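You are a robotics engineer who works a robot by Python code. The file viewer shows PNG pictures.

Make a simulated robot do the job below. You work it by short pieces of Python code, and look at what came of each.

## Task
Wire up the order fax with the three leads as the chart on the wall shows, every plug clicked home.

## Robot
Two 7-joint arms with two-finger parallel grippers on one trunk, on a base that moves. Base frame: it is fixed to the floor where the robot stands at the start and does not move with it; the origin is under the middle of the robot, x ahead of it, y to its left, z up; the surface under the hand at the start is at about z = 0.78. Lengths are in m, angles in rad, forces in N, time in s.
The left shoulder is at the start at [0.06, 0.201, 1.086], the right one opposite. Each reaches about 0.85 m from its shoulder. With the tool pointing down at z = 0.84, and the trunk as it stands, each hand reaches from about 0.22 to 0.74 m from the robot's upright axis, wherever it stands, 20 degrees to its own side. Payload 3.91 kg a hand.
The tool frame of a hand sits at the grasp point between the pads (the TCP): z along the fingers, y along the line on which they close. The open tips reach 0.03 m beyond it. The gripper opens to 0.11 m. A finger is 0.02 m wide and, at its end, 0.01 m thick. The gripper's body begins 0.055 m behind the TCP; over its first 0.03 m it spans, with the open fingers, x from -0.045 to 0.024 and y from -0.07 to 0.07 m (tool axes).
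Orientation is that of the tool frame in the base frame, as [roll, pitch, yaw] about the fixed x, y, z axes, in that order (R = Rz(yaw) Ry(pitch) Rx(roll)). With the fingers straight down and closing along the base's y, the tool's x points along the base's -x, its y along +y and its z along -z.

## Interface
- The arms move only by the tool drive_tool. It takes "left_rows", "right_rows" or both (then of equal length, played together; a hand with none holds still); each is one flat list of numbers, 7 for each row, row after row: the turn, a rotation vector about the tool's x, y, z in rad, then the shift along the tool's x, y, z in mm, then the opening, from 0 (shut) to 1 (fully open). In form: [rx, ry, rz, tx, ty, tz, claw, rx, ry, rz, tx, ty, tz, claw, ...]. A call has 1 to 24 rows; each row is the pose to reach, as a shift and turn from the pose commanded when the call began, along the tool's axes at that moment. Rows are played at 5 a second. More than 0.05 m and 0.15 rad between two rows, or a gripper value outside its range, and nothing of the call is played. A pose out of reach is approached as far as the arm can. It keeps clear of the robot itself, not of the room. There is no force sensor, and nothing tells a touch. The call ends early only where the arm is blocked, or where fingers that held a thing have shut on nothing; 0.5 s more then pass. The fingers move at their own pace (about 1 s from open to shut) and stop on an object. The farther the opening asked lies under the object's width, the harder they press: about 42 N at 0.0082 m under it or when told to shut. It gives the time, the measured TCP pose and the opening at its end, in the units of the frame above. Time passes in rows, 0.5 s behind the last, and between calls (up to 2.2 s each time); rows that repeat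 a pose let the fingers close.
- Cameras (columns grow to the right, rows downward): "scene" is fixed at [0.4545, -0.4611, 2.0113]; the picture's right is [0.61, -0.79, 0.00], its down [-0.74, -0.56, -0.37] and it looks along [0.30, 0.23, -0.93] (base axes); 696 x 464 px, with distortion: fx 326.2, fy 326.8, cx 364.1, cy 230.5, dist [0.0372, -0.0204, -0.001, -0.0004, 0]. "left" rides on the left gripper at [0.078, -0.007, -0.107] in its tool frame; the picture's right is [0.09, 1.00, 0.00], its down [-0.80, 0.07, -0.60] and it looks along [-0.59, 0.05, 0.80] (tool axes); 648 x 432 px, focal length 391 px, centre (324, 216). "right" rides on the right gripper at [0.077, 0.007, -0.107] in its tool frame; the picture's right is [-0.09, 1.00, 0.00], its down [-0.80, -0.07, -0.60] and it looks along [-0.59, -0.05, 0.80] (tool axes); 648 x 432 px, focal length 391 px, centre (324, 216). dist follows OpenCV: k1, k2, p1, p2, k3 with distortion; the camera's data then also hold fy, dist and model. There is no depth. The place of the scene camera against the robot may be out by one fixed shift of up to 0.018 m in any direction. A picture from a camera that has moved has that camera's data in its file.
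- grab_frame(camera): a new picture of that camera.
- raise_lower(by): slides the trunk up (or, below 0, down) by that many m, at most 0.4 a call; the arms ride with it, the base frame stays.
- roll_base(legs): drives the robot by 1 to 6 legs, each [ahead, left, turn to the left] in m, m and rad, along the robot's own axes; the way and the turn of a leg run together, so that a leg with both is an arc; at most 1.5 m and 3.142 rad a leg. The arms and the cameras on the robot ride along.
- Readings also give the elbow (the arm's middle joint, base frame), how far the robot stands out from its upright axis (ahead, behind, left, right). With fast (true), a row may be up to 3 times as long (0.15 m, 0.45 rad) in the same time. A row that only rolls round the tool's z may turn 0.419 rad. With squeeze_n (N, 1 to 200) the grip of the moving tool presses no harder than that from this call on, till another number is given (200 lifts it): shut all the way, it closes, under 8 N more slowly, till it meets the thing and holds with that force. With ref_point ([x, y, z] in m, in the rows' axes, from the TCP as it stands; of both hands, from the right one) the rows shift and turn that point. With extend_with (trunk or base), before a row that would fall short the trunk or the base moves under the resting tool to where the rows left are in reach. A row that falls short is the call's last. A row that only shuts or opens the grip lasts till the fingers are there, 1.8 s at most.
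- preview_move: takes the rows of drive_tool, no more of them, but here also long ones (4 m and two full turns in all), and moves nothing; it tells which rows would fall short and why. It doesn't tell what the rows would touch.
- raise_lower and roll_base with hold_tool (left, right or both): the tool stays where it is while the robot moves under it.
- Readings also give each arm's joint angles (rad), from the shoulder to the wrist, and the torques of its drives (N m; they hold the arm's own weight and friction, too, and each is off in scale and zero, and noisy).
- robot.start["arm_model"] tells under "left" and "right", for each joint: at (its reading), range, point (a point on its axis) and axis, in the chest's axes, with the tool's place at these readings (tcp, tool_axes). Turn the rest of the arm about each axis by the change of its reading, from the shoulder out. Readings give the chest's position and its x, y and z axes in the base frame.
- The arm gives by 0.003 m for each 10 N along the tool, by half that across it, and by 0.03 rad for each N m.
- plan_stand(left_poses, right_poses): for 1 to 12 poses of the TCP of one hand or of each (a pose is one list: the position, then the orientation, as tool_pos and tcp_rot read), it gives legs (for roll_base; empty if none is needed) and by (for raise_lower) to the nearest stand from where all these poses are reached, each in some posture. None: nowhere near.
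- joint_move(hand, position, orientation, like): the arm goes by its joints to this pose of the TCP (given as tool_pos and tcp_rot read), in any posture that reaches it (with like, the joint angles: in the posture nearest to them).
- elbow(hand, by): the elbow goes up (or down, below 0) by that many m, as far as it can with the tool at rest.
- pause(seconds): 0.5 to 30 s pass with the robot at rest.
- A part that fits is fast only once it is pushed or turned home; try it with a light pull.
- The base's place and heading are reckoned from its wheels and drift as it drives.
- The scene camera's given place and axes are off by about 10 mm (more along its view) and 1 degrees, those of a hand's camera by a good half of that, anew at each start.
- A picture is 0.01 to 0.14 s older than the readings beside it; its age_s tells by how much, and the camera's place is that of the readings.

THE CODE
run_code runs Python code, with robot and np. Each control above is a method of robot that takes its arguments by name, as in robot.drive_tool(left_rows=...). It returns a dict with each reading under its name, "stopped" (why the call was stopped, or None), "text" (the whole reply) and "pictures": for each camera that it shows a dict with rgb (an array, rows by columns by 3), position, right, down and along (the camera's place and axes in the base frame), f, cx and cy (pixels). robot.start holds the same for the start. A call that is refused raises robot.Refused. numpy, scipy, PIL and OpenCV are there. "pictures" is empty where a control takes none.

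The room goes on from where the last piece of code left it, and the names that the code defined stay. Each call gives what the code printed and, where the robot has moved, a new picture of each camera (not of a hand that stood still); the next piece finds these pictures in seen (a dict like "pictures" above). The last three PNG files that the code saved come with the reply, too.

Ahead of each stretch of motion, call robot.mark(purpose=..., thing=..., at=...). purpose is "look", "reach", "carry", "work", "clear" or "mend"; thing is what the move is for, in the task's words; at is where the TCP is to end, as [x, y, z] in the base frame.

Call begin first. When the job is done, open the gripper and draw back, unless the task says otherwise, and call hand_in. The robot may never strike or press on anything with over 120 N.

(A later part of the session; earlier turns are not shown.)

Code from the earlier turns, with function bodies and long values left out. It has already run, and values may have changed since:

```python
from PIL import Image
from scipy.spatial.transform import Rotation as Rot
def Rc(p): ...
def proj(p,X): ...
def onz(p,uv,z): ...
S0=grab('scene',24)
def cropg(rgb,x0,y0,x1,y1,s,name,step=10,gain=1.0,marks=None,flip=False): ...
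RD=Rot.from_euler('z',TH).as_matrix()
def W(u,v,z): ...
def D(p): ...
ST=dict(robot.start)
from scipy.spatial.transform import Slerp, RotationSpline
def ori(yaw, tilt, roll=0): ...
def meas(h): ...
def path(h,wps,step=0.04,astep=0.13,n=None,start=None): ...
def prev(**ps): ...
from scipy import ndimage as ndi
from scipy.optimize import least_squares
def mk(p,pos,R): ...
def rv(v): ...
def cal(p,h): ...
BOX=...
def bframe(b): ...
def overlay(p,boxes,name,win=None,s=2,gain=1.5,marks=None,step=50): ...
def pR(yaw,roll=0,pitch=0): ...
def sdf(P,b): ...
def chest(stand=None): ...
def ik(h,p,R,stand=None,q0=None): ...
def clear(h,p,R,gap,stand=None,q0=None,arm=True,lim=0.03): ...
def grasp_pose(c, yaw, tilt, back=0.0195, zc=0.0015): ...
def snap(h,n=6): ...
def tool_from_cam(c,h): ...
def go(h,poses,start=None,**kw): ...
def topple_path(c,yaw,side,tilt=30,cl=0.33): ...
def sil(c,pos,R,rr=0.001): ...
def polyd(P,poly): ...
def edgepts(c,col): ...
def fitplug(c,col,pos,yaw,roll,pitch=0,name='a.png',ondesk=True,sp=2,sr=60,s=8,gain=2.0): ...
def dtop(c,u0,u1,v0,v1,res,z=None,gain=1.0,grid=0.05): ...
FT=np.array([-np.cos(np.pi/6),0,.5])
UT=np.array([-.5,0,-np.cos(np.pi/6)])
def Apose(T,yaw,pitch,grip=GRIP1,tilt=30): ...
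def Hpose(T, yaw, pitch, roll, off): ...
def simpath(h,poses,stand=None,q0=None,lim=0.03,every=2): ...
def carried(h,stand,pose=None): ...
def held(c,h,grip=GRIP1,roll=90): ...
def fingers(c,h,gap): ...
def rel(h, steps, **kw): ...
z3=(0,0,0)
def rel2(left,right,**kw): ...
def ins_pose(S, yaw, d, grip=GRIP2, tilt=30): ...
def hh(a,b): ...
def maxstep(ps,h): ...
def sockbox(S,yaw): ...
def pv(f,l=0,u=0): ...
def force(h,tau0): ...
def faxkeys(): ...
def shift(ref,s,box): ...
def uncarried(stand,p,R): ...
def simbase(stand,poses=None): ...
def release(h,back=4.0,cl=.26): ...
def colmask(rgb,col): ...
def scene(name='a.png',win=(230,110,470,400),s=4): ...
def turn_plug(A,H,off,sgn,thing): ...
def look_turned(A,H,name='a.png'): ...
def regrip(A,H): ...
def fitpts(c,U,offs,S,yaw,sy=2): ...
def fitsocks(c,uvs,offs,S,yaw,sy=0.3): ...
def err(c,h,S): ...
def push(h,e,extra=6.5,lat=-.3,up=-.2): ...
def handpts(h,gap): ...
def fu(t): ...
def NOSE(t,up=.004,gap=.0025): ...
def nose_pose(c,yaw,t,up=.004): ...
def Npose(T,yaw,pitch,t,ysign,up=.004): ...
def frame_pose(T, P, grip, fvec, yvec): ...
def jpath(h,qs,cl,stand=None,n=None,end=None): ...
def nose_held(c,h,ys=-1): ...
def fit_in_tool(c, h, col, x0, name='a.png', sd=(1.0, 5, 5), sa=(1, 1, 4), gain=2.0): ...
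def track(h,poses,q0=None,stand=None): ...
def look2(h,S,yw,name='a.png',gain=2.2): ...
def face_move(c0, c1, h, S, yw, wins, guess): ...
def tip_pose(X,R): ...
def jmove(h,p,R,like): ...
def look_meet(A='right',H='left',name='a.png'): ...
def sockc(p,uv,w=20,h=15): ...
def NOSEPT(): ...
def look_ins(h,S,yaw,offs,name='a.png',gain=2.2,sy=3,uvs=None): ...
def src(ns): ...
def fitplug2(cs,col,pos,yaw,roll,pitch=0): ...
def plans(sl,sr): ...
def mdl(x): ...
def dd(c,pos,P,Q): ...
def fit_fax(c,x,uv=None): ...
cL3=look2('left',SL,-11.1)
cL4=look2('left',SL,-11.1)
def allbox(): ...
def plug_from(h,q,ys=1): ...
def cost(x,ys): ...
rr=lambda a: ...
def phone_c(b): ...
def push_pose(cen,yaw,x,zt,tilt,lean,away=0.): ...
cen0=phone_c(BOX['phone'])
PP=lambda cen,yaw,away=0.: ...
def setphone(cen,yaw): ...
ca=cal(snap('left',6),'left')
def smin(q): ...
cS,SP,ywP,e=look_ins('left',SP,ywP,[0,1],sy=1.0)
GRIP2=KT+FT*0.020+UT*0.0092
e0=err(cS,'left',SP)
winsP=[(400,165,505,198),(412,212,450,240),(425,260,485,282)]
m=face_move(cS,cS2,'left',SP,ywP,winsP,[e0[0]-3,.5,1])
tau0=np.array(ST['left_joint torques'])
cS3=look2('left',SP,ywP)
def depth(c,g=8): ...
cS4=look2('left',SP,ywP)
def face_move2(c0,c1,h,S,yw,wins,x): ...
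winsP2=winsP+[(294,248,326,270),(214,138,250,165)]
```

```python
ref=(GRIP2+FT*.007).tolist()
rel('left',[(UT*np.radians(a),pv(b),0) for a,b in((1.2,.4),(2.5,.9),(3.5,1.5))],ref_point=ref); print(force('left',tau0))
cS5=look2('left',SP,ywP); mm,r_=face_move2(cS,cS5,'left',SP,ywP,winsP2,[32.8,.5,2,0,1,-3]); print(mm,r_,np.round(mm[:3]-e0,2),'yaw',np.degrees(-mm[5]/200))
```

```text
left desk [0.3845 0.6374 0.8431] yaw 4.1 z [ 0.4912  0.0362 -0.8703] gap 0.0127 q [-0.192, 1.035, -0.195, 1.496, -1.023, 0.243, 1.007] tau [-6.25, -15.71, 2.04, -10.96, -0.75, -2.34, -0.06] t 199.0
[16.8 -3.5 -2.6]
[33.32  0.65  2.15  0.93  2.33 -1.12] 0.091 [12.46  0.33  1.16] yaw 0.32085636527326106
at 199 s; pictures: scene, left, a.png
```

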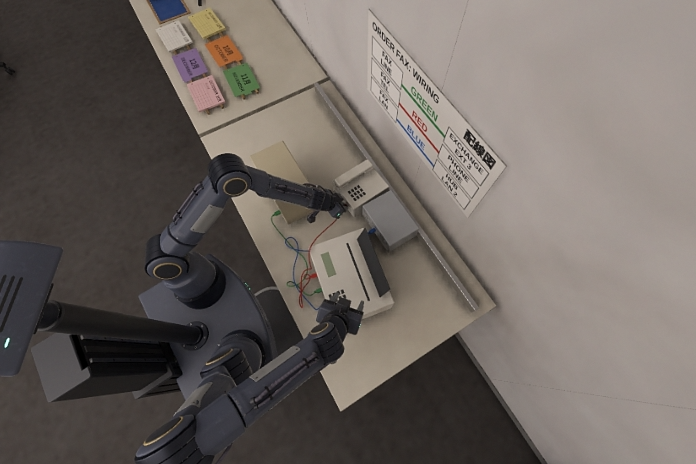

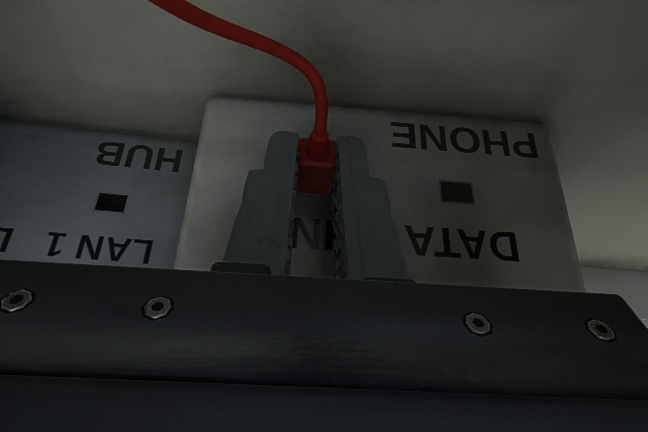

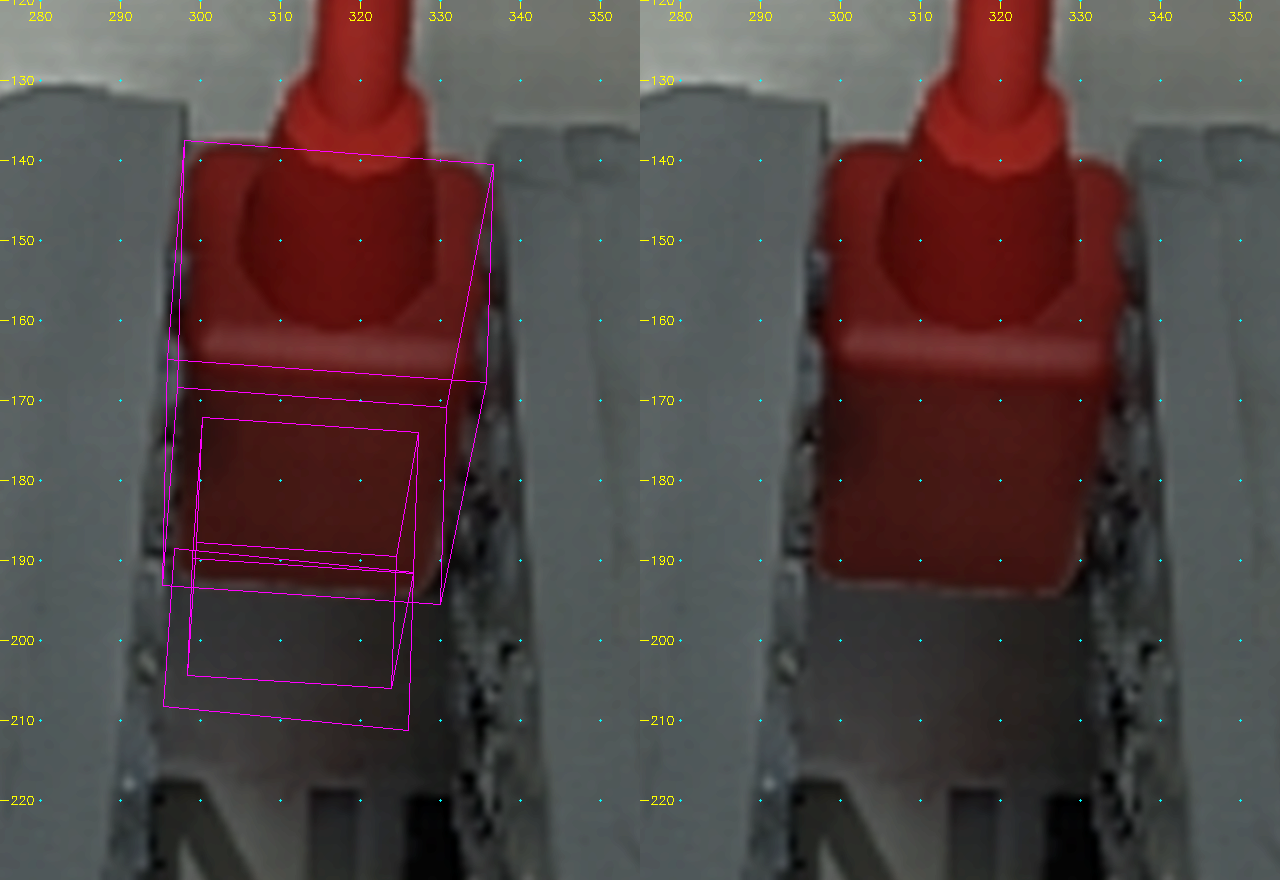

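```python
p,R=meas('left'); d_=R.T@(RD@np.array([-60.,4.,0]))
print(clear('left',p+R@d_/1000+RD[:,0]*.006,R,.013)[0])
robot.mark(purpose='work',thing='red plug: light pull',at=(p+R@d_/1000).tolist())
rel('left',[(z3,d_*a+pv(0,0,-.4),0) for a in (.06,.14,.26,.42,.6,.77,.91,1)]); print(force('left',tau0))
cS6=look2('left',SP,ywP); mm,r_=face_move2(cS,cS6,'left',SP,ywP,winsP2,[33,.5,2,0,1,8]); print(mm,r_,np.round(mm[:3]-e0,2),'yaw',np.degrees(-mm[5]/200))
sc=cal(snap('scene',8),'scene'); Image.fromarray(dtop(sc,0.05,0.65,0.3,1.0,0.0006,0.8675,1.5)).save('b.png')
```

```text
{'finger-phone': 0.0162, 'body-exch': 0.0096, 'fore-exch': 0.0251}
left desk [0.3318 0.6405 0.8421] yaw 3.7 z [ 0.5072  0.0301 -0.8613] gap 0.0127 q [-0.457, 1.031, -0.559, 1.735, -1.009, -0.052, 1.19] tau [-4.7, -11.42, -0.74, -1.25, 0.1, 0.31, 0.12] t 200.9
[-4.3  1.1 -1.6]
[32.66 -0.02  2.12  0.51 -1.36 12.5 ] 0.078 [11.8  -0.34  1.13] yaw -3.580986219567645
at 201 s; pictures: scene, left, a.png, b.png
```

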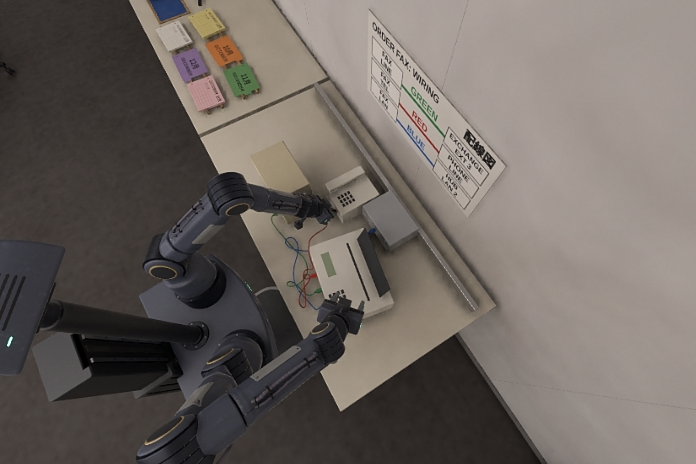

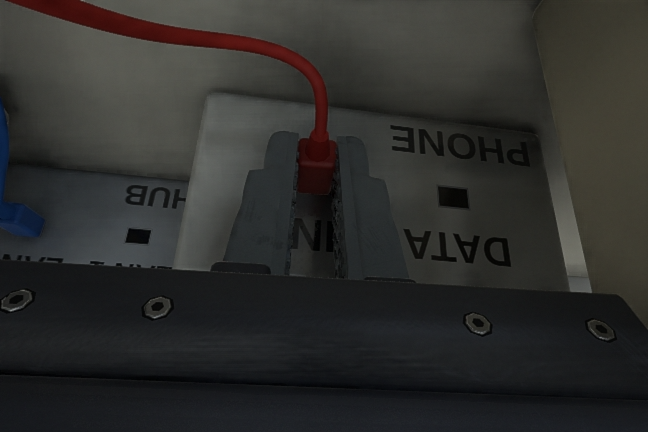

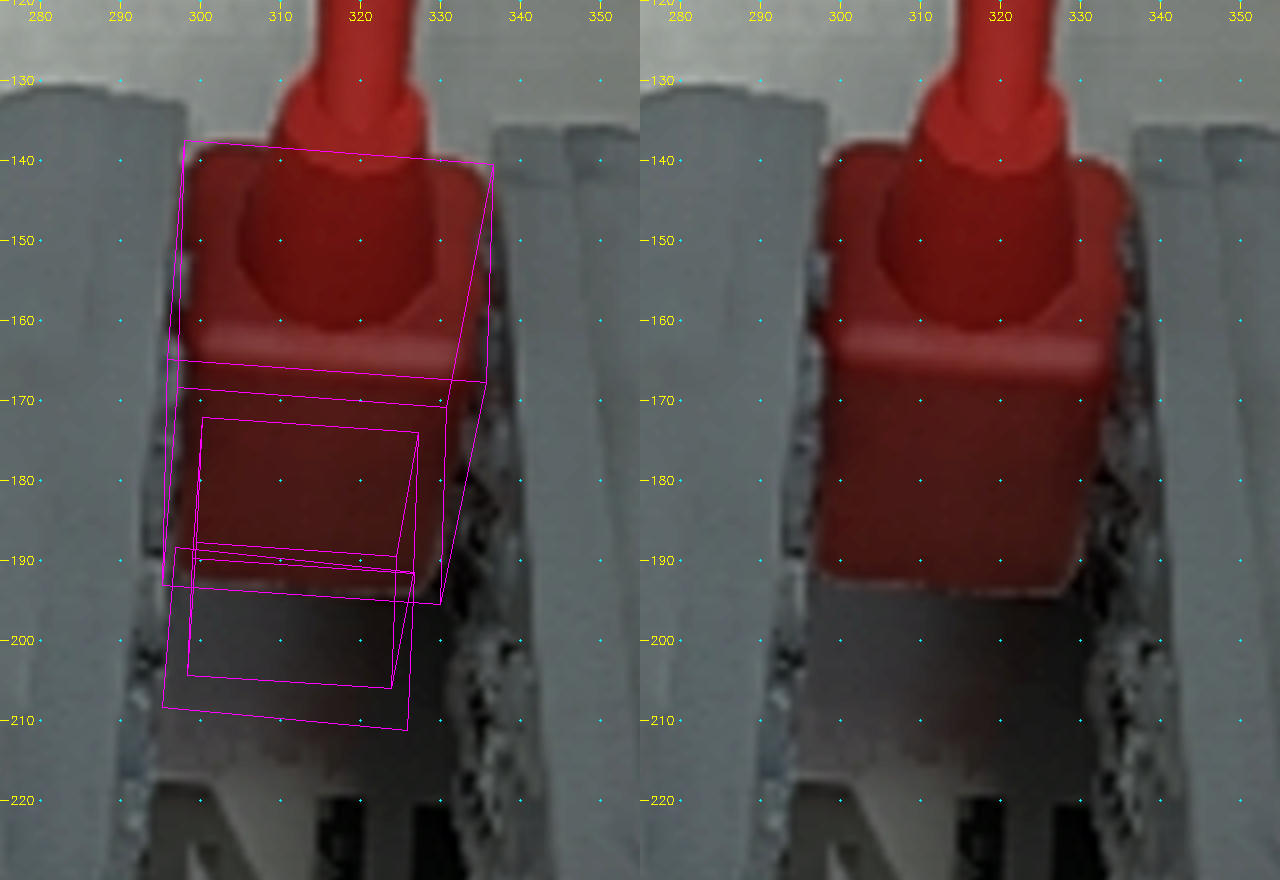

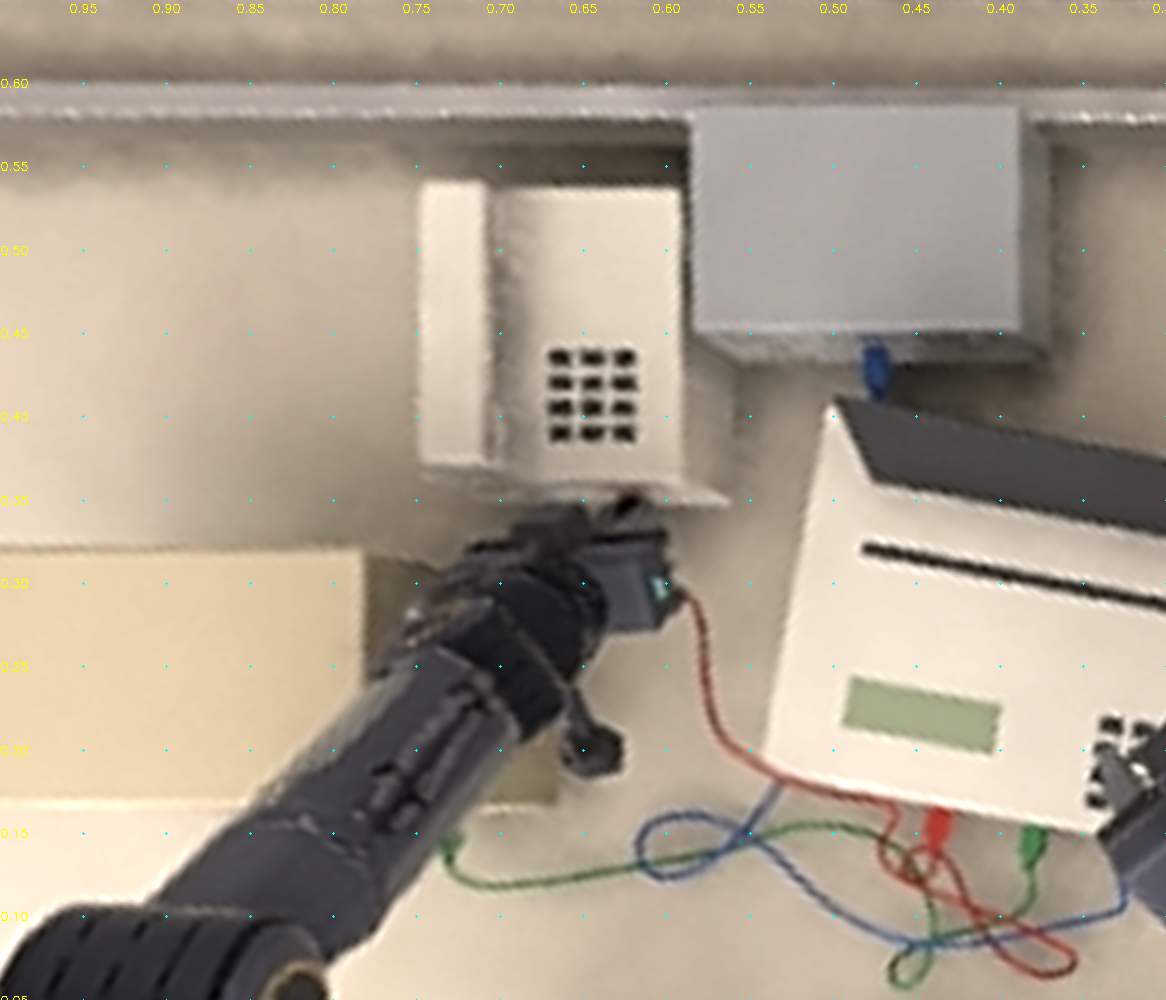

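```python
setphone((.449,.670),0)
p,R=meas('left'); robot.mark(purpose='clear',thing='red plug in PHONE LINE',at=(p-R[:,2]*.04).tolist())
release('left',back=1.8)
p,R=meas('left'); Rq=ori(28,13); sl_=Slerp([0,1],Rot.from_matrix([R,Rq]))
wp=[(p-R[:,2]*.032-RD[:,1]*.002,R,.26),(W(.33,.59,.905),sl_(.35).as_matrix(),.08),(W(.40,.564,.90),sl_(.9).as_matrix(),0),(*tip_pose(W(.436,.565,.838),Rq),0)]
ps=path('left',wp,step=.028); q=simpath('left',ps,every=1,lim=.025); prev(left=ps)
ph=BOX['phone']; BOX['phone']=[0,3,0,.177,.158,.78,.8675]
simpath('left',[(*tip_pose(W(u_,v_,.836),Rq),0) for u_,v_ in((.437,.6),(.446,.63),(.452,.67),(.455,.71),(.458,.748))],q0=q,every=1,lim=.04); BOX['phone']=ph
```

```text
left desk [0.334  0.6425 0.8406] yaw 3.6 z [ 0.5016  0.0233 -0.8648] gap 0.0287 q [-0.438, 1.028, -0.539, 1.731, -1.016, -0.045, 1.185] tau [-4.88, -13.98, -0.02, -3.89, -0.09, -0.19, 0.01] t 201.8
0 [0.324 0.64  0.858] {'finger-phone': 0.0112, 'body-exch': 0.0091} [-0.45  0.97 -0.52  1.77 -1.03 -0.02  1.18] 0.0
1 [0.32  0.631 0.874] {'finger-phone': 0.0148, 'body-exch': 0.0185} [-0.42  0.9  -0.43  1.78 -1.01  0.09  1.15] 0.0
2 [0.325 0.612 0.889] {'finger-phone': 0.0108} [-0.39  0.87 -0.3   1.73 -0.92  0.27  1.1 ] 0.0
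3 [0.332 0.593 0.902] {'finger-phone': 0.0128} [-0.37  0.87 -0.21  1.65 -0.82  0.42  1.07] 0.0
4 [0.354 0.581 0.903] {'finger-phone': 0.0067} [-0.33  0.94 -0.13  1.49 -0.72  0.58  1.02] 0.0
5 [0.379 0.572 0.901] {'finger-phone': 0.0077} [-0.31  1.02 -0.08  1.3  -0.64  0.74  1.  ] 0.0
6 [0.401 0.565 0.896] {'finger-phone': 0.01, 'body-tray': 0.0237} [-0.28  1.11 -0.05  1.12 -0.58  0.87  0.98] 0.0
7 [0.416 0.563 0.882] {'finger-hub': 0.0201, 'finger-phone': 0.0111, 'body-tray': 0.0231, 'cam-tray': 0.0248} [-0.27  1.19 -0.04  1.   -0.57  0.92  0.96] 0.0
8 [0.43  0.562 0.867] {'finger-hub': 0.0066, 'finger-phone': 0.0094, 'cam-tray': 0.0144} [-0.25  1.26 -0.03  0.88 -0.55  0.96  0.95] 0.0
every row is in reach
0 [0.431 0.597 0.865] {'finger-hub': 0.0068, 'cam-fax': 0.0322} [-0.19  1.23 -0.03  0.92 -0.56  0.93  0.9 ] 0.0
1 [0.44  0.627 0.865] {'finger-hub': 0.026} [-0.14  1.23 -0.02  0.88 -0.56  0.94  0.83] 0.0
2 [0.446 0.667 0.865] {} [-0.07  1.22 -0.01  0.85 -0.55  0.95  0.76] 0.0
3 [0.449 0.707 0.865] {} [-0.    1.21  0.    0.82 -0.55  0.95  0.68] 0.0
4 [0.452 0.745 0.865] {'cam-exch': 0.0267} [ 0.06  1.21  0.02  0.78 -0.54  0.97  0.6 ] 0.0
at 202 s; pictures: scene, left
```

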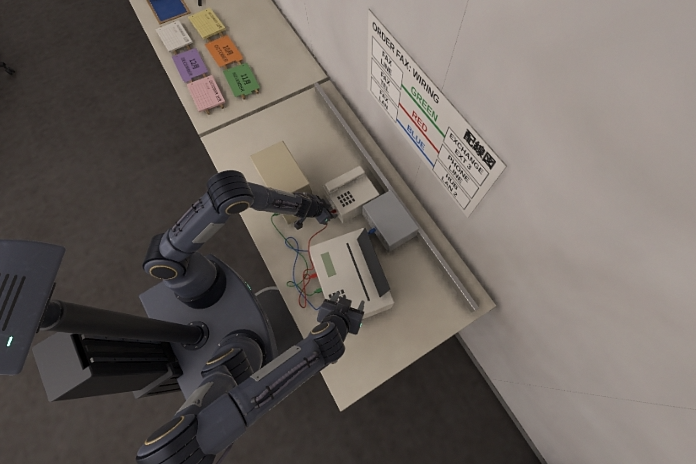

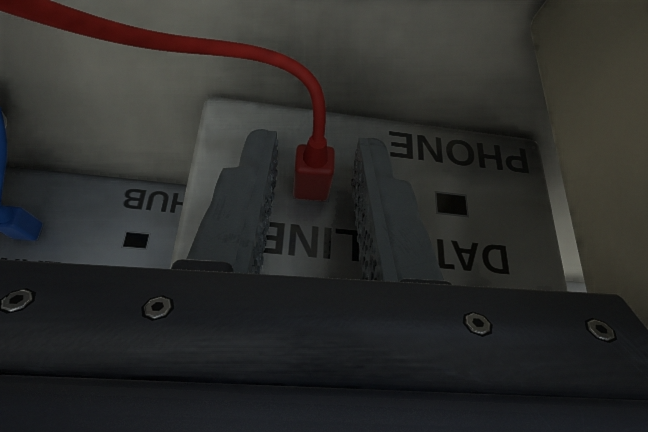

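```python
Rq0=ori(22,14); sl_=Slerp([0,1],Rot.from_matrix([R,Rq0]))
wp=[(p-R[:,2]*.034-RD[:,1]*.003,R,.26),(W(.328,.59,.91),sl_(.35).as_matrix(),.08),(W(.398,.565,.904),sl_(.9).as_matrix(),0),(*tip_pose(W(.435,.566,.838),Rq0),0)]
ps=path('left',wp,step=.028); q=simpath('left',ps,every=1,lim=.015)
robot.mark(purpose='reach',thing='phone',at=ps[-1][0].tolist())
r=go('left',ps); assert not r['stopped']
ps=path('left',[(*tip_pose(W(.438,.60,.836),Rq0),0),(*tip_pose(W(.452,.63,.836),ori(24,14)),0),(*tip_pose(W(.456,.67,.836),ori(26,13)),0)],step=.016)
robot.mark(purpose='work',thing='phone: slide it back to its place',at=tip_pose(W(.458,.748,.836),Rq)[0].tolist())
go('left',ps)
sc=cal(snap('scene',8),'scene'); Image.fromarray(dtop(sc,0.05,0.65,0.3,1.0,0.0006,0.8675,1.5)).save('b.png')
c=cal(snap('left',8),'left'); setphone((.452,.765),-3); B=allbox(); overlay(c,[bframe(B[k]) for k in('phone','hub')],'a.png',None,2,1.8);
```

```text
0 [0.325 0.64  0.857] {'finger-phone': 0.0107, 'body-exch': 0.0092} [-0.45  0.97 -0.53  1.77 -1.03 -0.02  1.18] 0.0
1 [0.319 0.634 0.873] {} [-0.44  0.91 -0.47  1.79 -1.03  0.05  1.17] 0.0
2 [0.322 0.618 0.887] {'finger-phone': 0.0139} [-0.39  0.87 -0.33  1.76 -0.96  0.21  1.11] 0.0
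3 [0.326 0.6   0.902] {} [-0.37  0.85 -0.23  1.7  -0.88  0.36  1.06] 0.0
4 [0.34  0.586 0.909] {} [-0.34  0.88 -0.15  1.59 -0.79  0.49  1.01] 0.0
5 [0.363 0.577 0.907] {'finger-phone': 0.008} [-0.31  0.95 -0.09  1.43 -0.71  0.63  0.96] 0.0
6 [0.386 0.569 0.905] {'finger-phone': 0.0123} [-0.28  1.03 -0.05  1.26 -0.64  0.76  0.93] 0.0
7 [0.403 0.565 0.896] {'finger-phone': 0.0109} [-0.27  1.11 -0.03  1.13 -0.61  0.85  0.9 ] 0.0
8 [0.416 0.564 0.882] {'finger-phone': 0.0103} [-0.25  1.17 -0.02  1.03 -0.6   0.88  0.88] 0.0
9 [0.428 0.563 0.867] {'finger-hub': 0.0082, 'finger-phone': 0.0083} [-0.23  1.24 -0.01  0.94 -0.59  0.91  0.87] 0.0
left desk [0.4262 0.5627 0.8671] yaw 22.1 z [ 0.223   0.093  -0.9704] gap 0.0001 q [-0.216, 1.232, 0.035, 0.949, -0.642, 0.92, 0.895] tau [-6.97, -18.08, 1.91, -5.36, -0.27, -0.28, 0.07] t 204.2
left desk [0.4514 0.6649 0.8665] yaw 25.9 z [ 0.2047  0.0958 -0.9741] gap 0.0001 q [-0.049, 1.232, 0.044, 0.822, -0.595, 0.967, 0.728] tau [-4.59, -16.96, 0.82, -5.59, -0.56, -0.03, 0.06] t 206.2
at 206 s; pictures: scene, left, b.png, a.png
```

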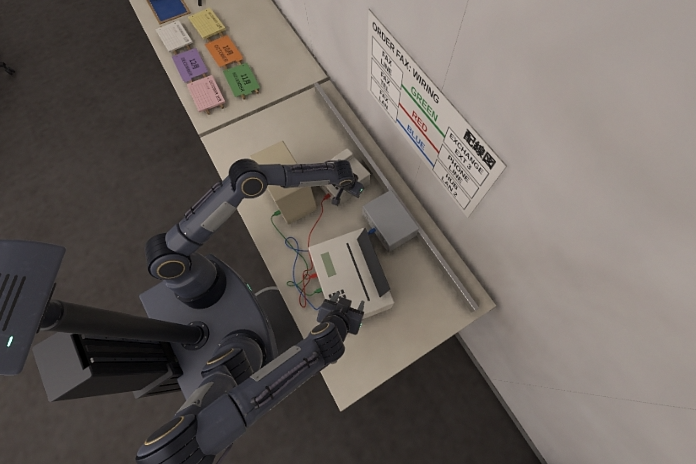

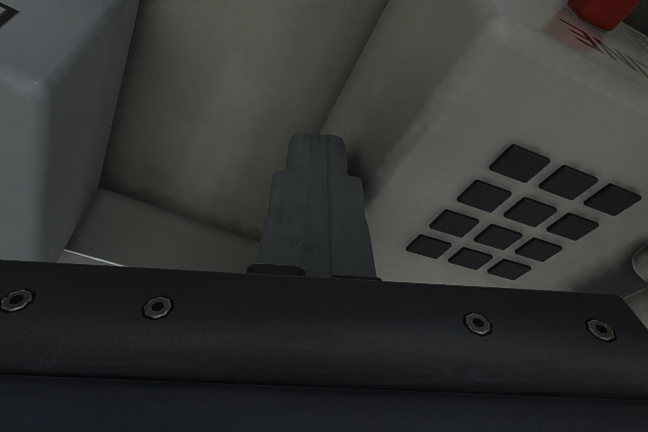

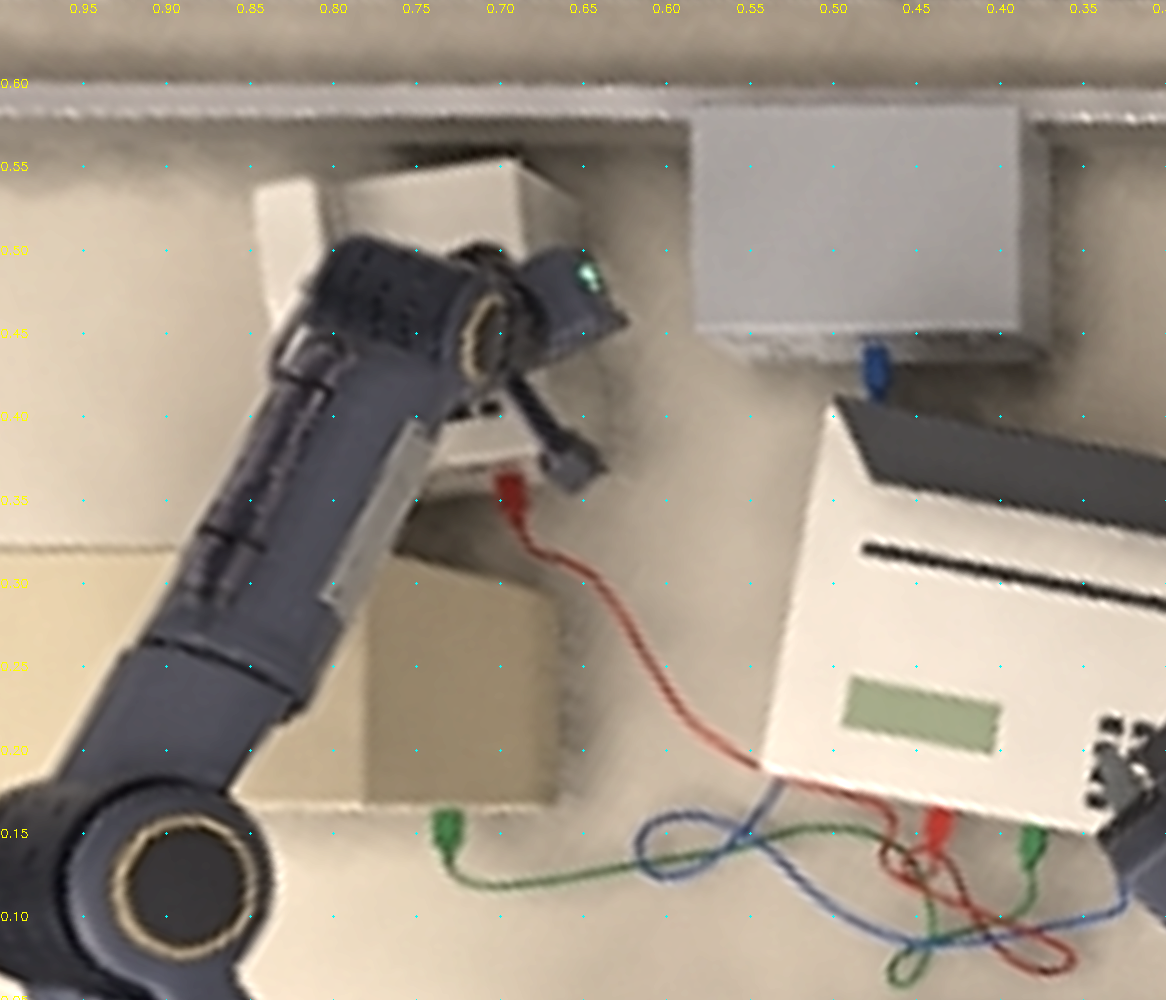

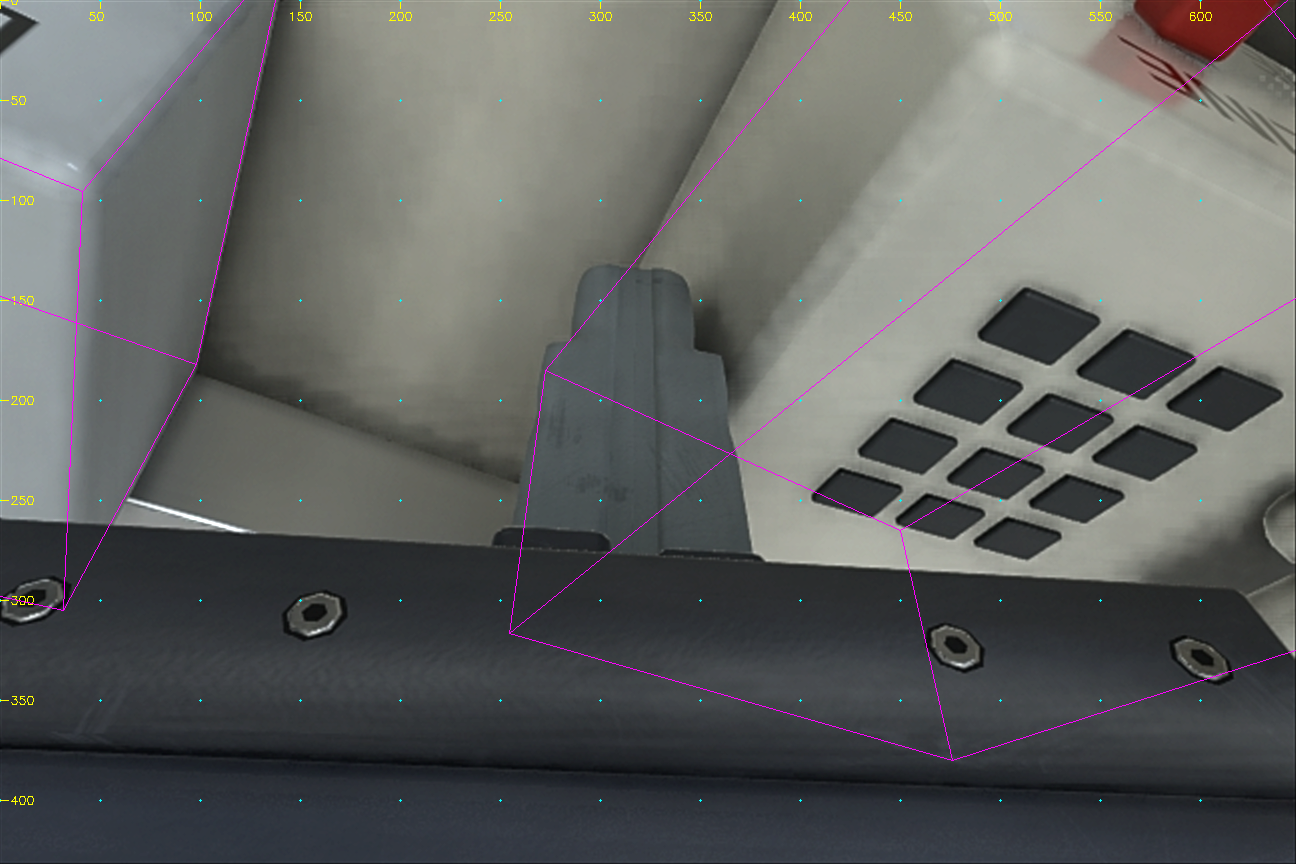

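```python
sc=cal(snap('scene',24),'scene'); cropg(sc['rgb'],275,215,345,320,12,'a.png',gain=1.4,step=20)
cr=cal(snap('right',6),'right'); cropg(cr['rgb'],400,0,648,200,5,'b.png',gain=1.5,step=50)
Image.fromarray(np.hstack([cropg(cL4['rgb'],480,0,648,230,4,None,gain=1.8,step=50),cropg(ca['rgb'],180,100,348,330,4,None,gain=1.8,step=50)])).save('c.png')
```

```text
at 206 s; pictures: a.png, b.png, c.png
```

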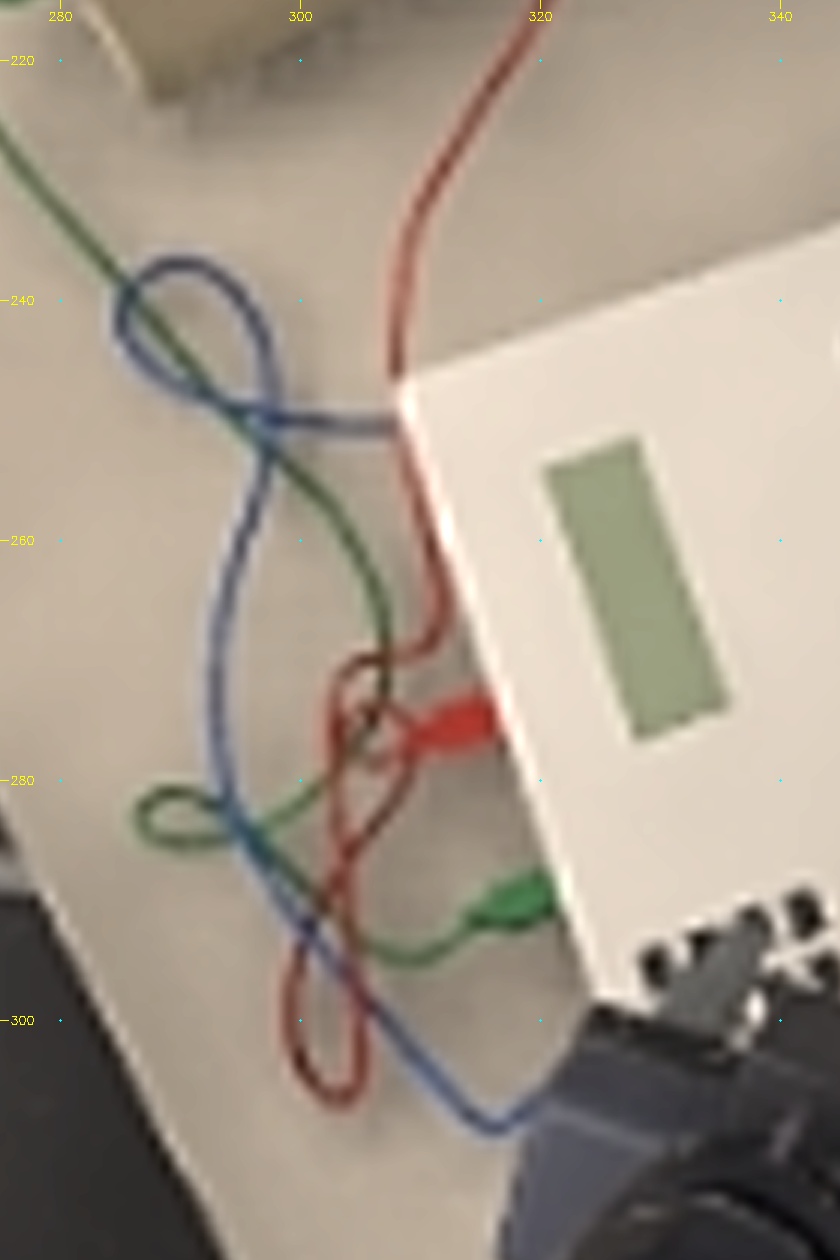

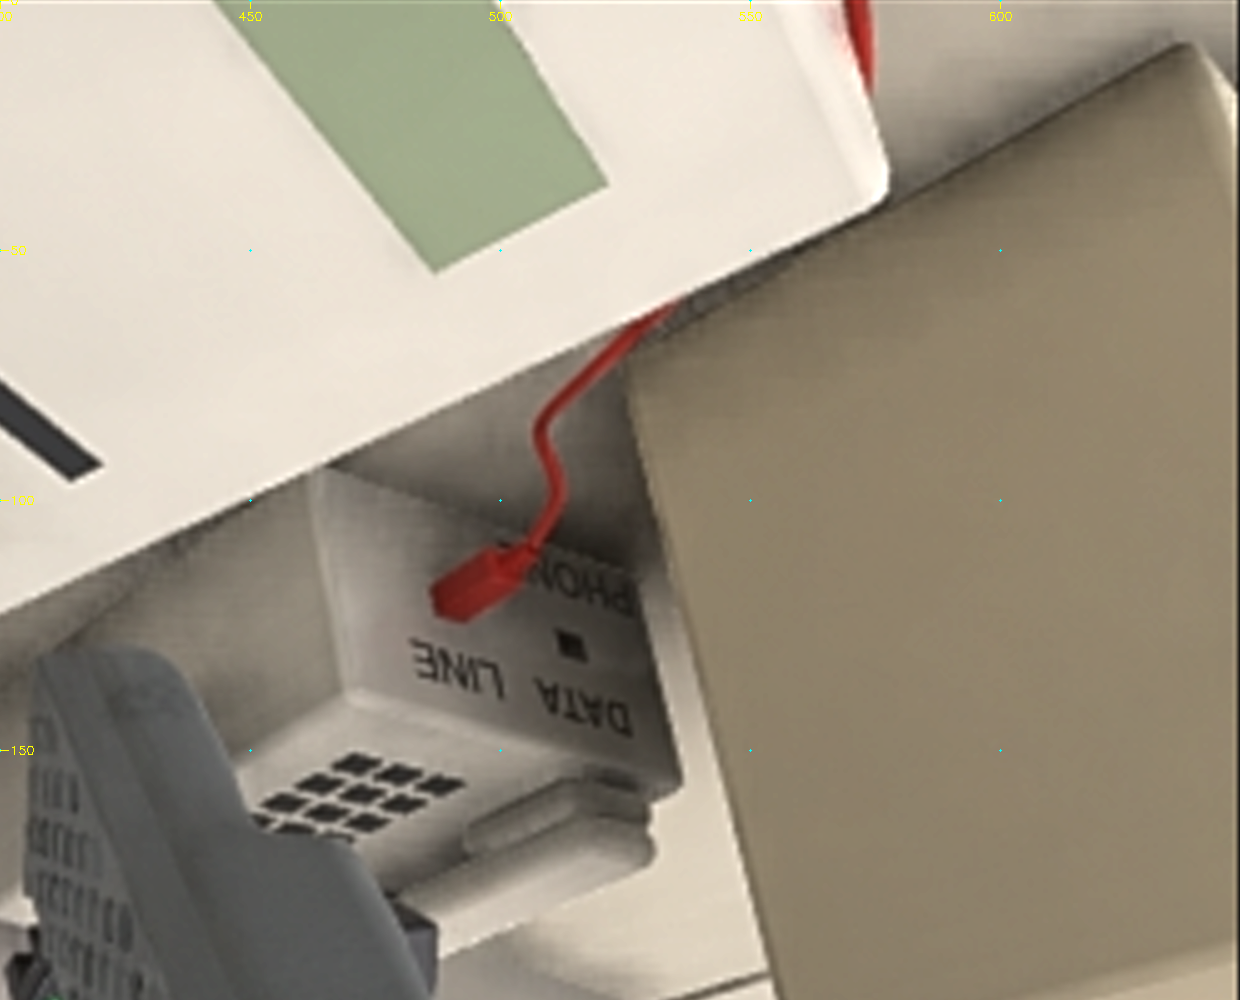

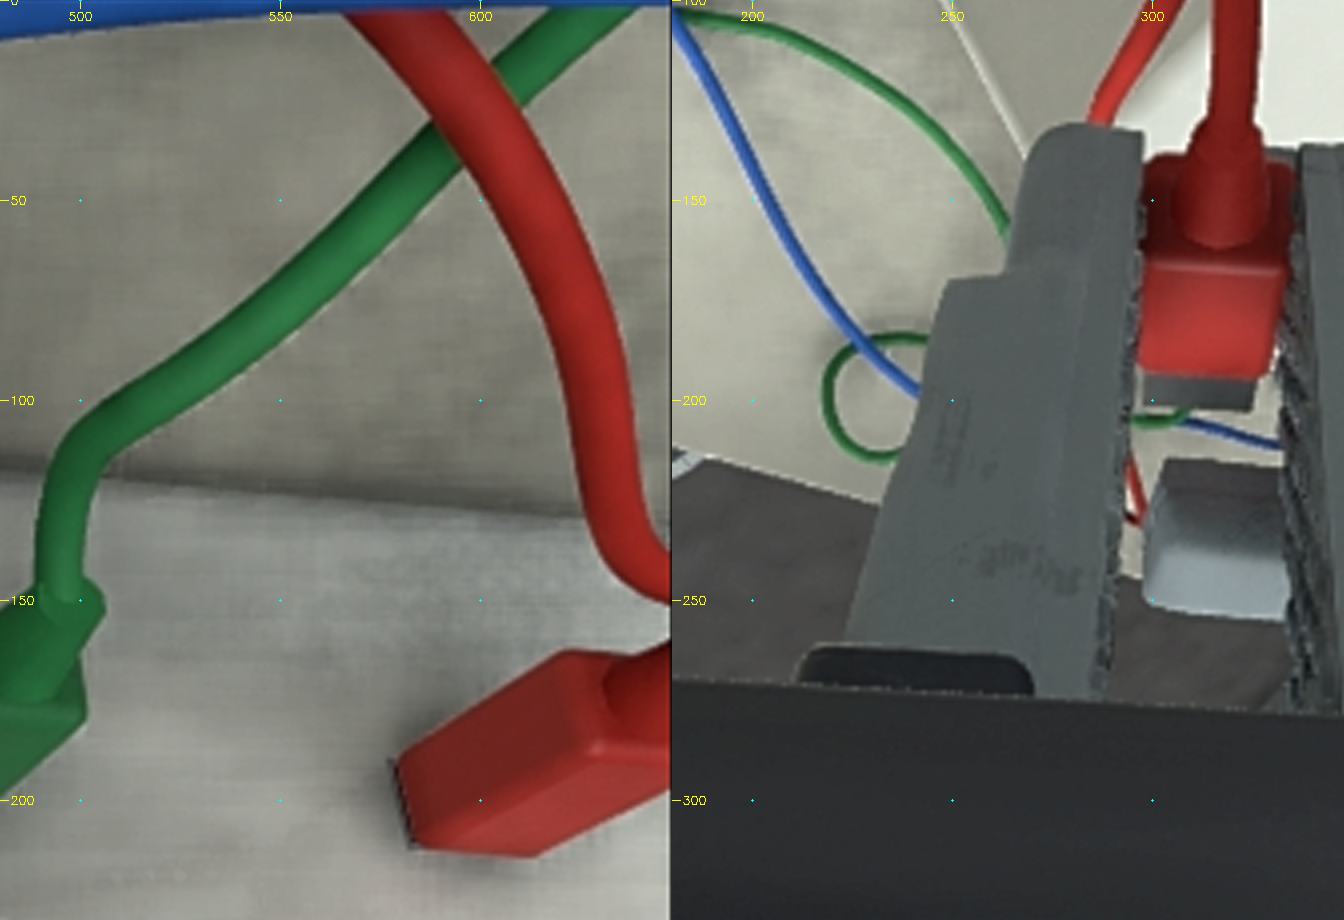

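```python
wp=[(*tip_pose(W(.449,.660,.836),ori(29,13)),0),(*tip_pose(W(.432,.659,.836),ori(35,13)),0),(*tip_pose(W(.428,.70,.836),ori(44,13)),0),(*tip_pose(W(.422,.750,.836),ori(50,13)),0)]
ps=path('left',wp,step=.014)
ph=BOX['phone']; BOX['phone']=[0,3,0,.177,.158,.78,.8675]; simpath('left',ps,every=2,lim=.04); setphone((.458,.84),-5); print(clear('left',*ps[-1][:2],0)[0])
go('left',ps)
sc=cal(snap('scene',8),'scene'); Image.fromarray(dtop(sc,0.05,0.65,0.3,1.0,0.0006,0.8675,1.5)).save('b.png')
c=cal(snap('left',8),'left'); B=allbox(); overlay(c,[bframe(B[k]) for k in('phone',)],'a.png',None,2,1.8);
```

```text
1 [0.434 0.656 0.865] {} [-0.09  1.2  -0.    0.92 -0.59  0.93  0.89] 0.0
3 [0.425 0.672 0.865] {} [-0.08  1.17 -0.04  0.97 -0.58  0.92  0.99] 0.0
5 [0.423 0.699 0.865] {} [-0.06  1.16 -0.06  0.96 -0.56  0.93  1.04] 0.0
7 [0.42  0.724 0.865] {} [-0.02  1.14 -0.07  0.96 -0.55  0.93  1.05] 0.0
9 [0.418 0.745 0.865] {'body-exch': 0.0393} [ 0.01  1.13 -0.08  0.96 -0.55  0.93  1.05] 0.0
{'finger-phone': 0.0}
left desk [0.4178 0.7467 0.8632] yaw 49.9 z [ 0.1438  0.1744 -0.9741] gap 0.0001 q [0.016, 1.131, -0.061, 0.963, -0.569, 0.934, 1.063] tau [-5.93, -18.11, 0.86, -5.57, -0.51, -0.08, 0.06] t 208.6
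at 209 s; pictures: scene, left, b.png, a.png
```

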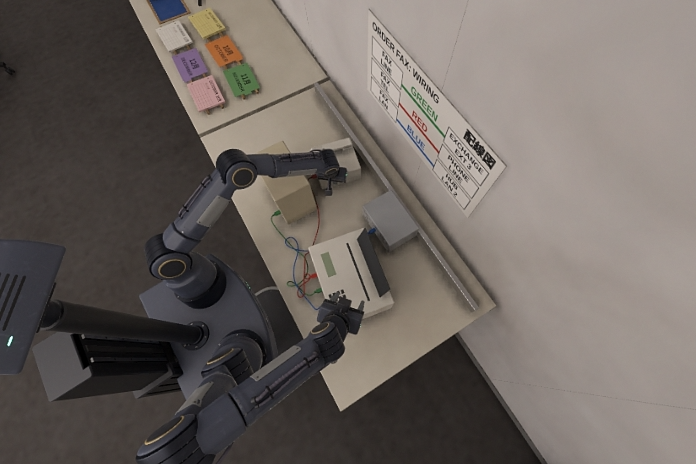

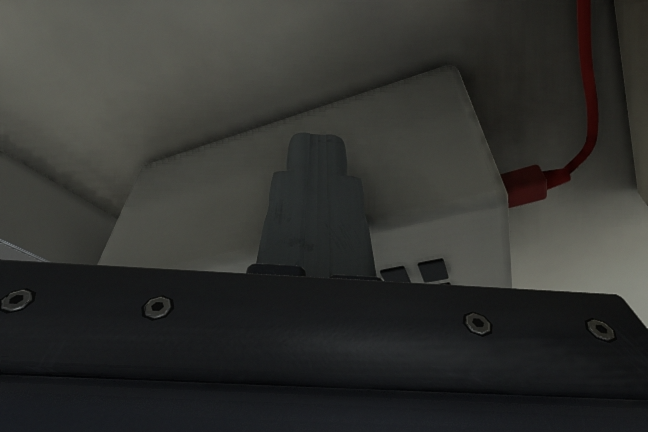

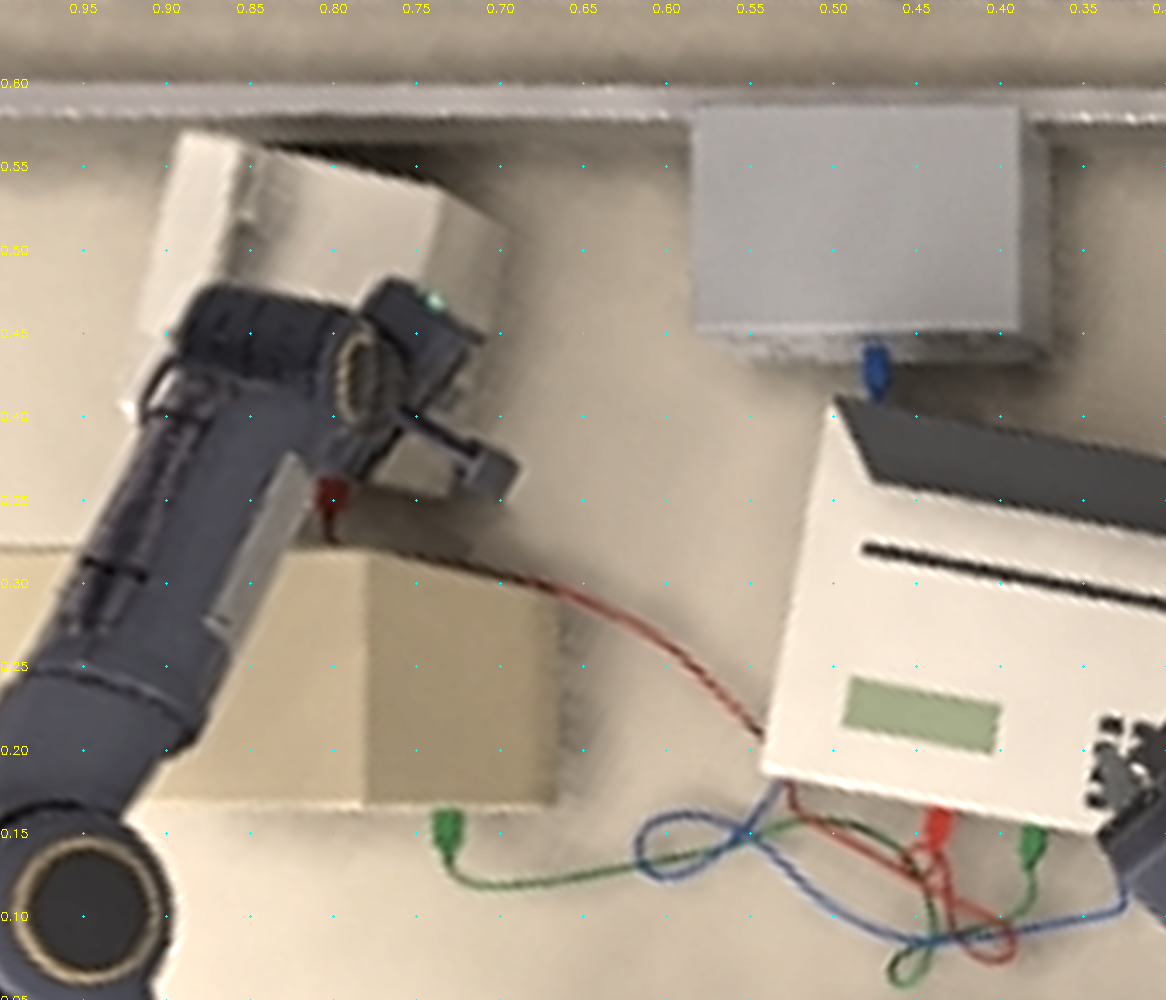

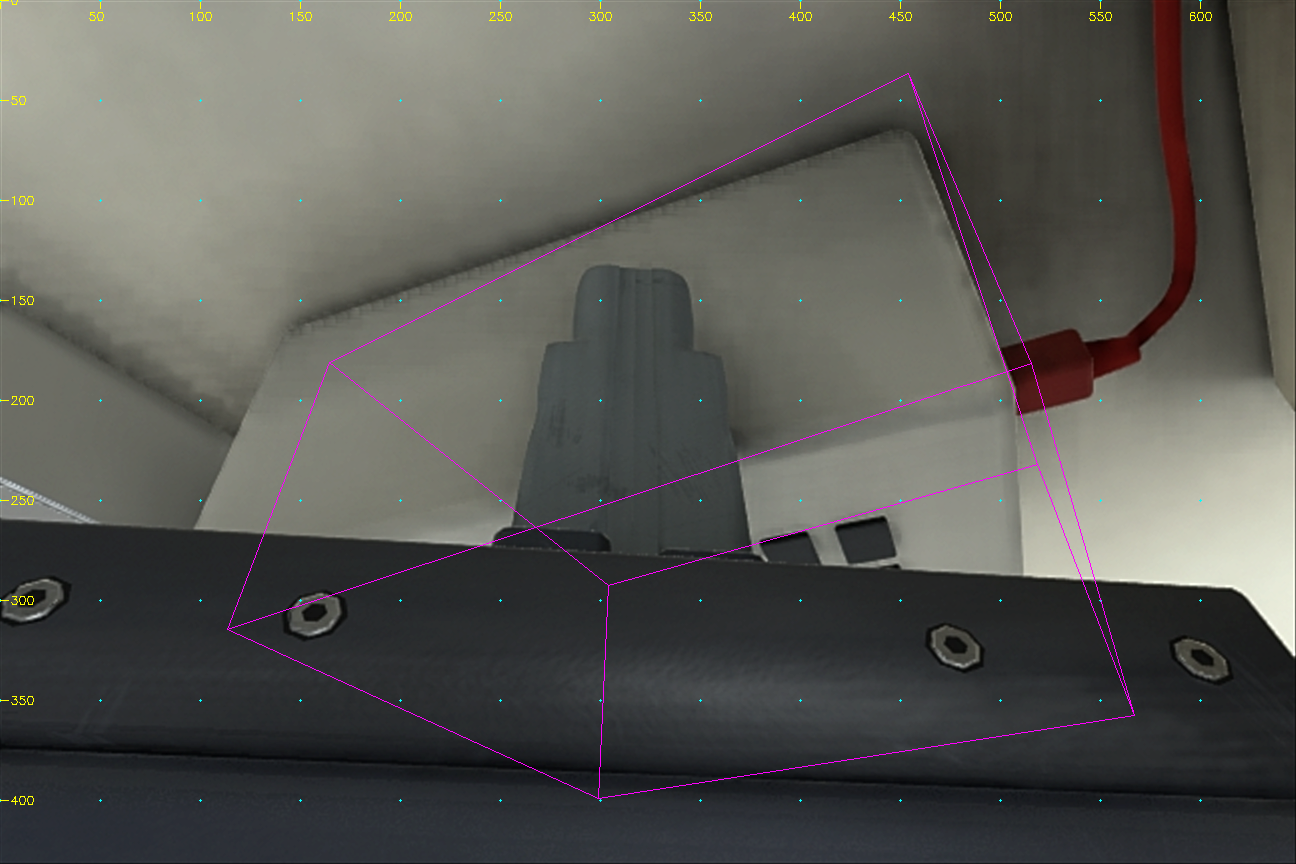

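```python
s0=cal(S0,'scene'); sc=cal(snap('scene',16),'scene')
Image.fromarray(np.hstack([dtop(s0,0.3,0.62,0.68,0.98,0.0005,0.8675,1.4,grid=.02),dtop(sc,0.3,0.62,0.68,0.98,0.0005,0.8675,1.4,grid=.02)])).save('b.png')
A_=D(onz(c,(456,63),.782)); B_=D(onz(c,(144,165),.782)); d_=(B_-A_)[:2]; yw=np.degrees(np.arctan2(d_[1],d_[0])); nrm=np.array([-d_[1],d_[0]])/np.linalg.norm(d_); cen4=(A_+B_)[:2]/2+nrm*.079
print(A_,B_,np.linalg.norm(d_),yw,cen4,cen4-cen0,np.linalg.norm(cen4-cen0))
```

```text
[0.3666 0.7798 0.782 ] [0.5362 0.7376 0.782 ] 0.174806901988051 -13.961324149699207 [0.4705 0.8354] [ 0.0353 -0.0146] 0.03814426321642144
at 209 s; pictures: b.png
```

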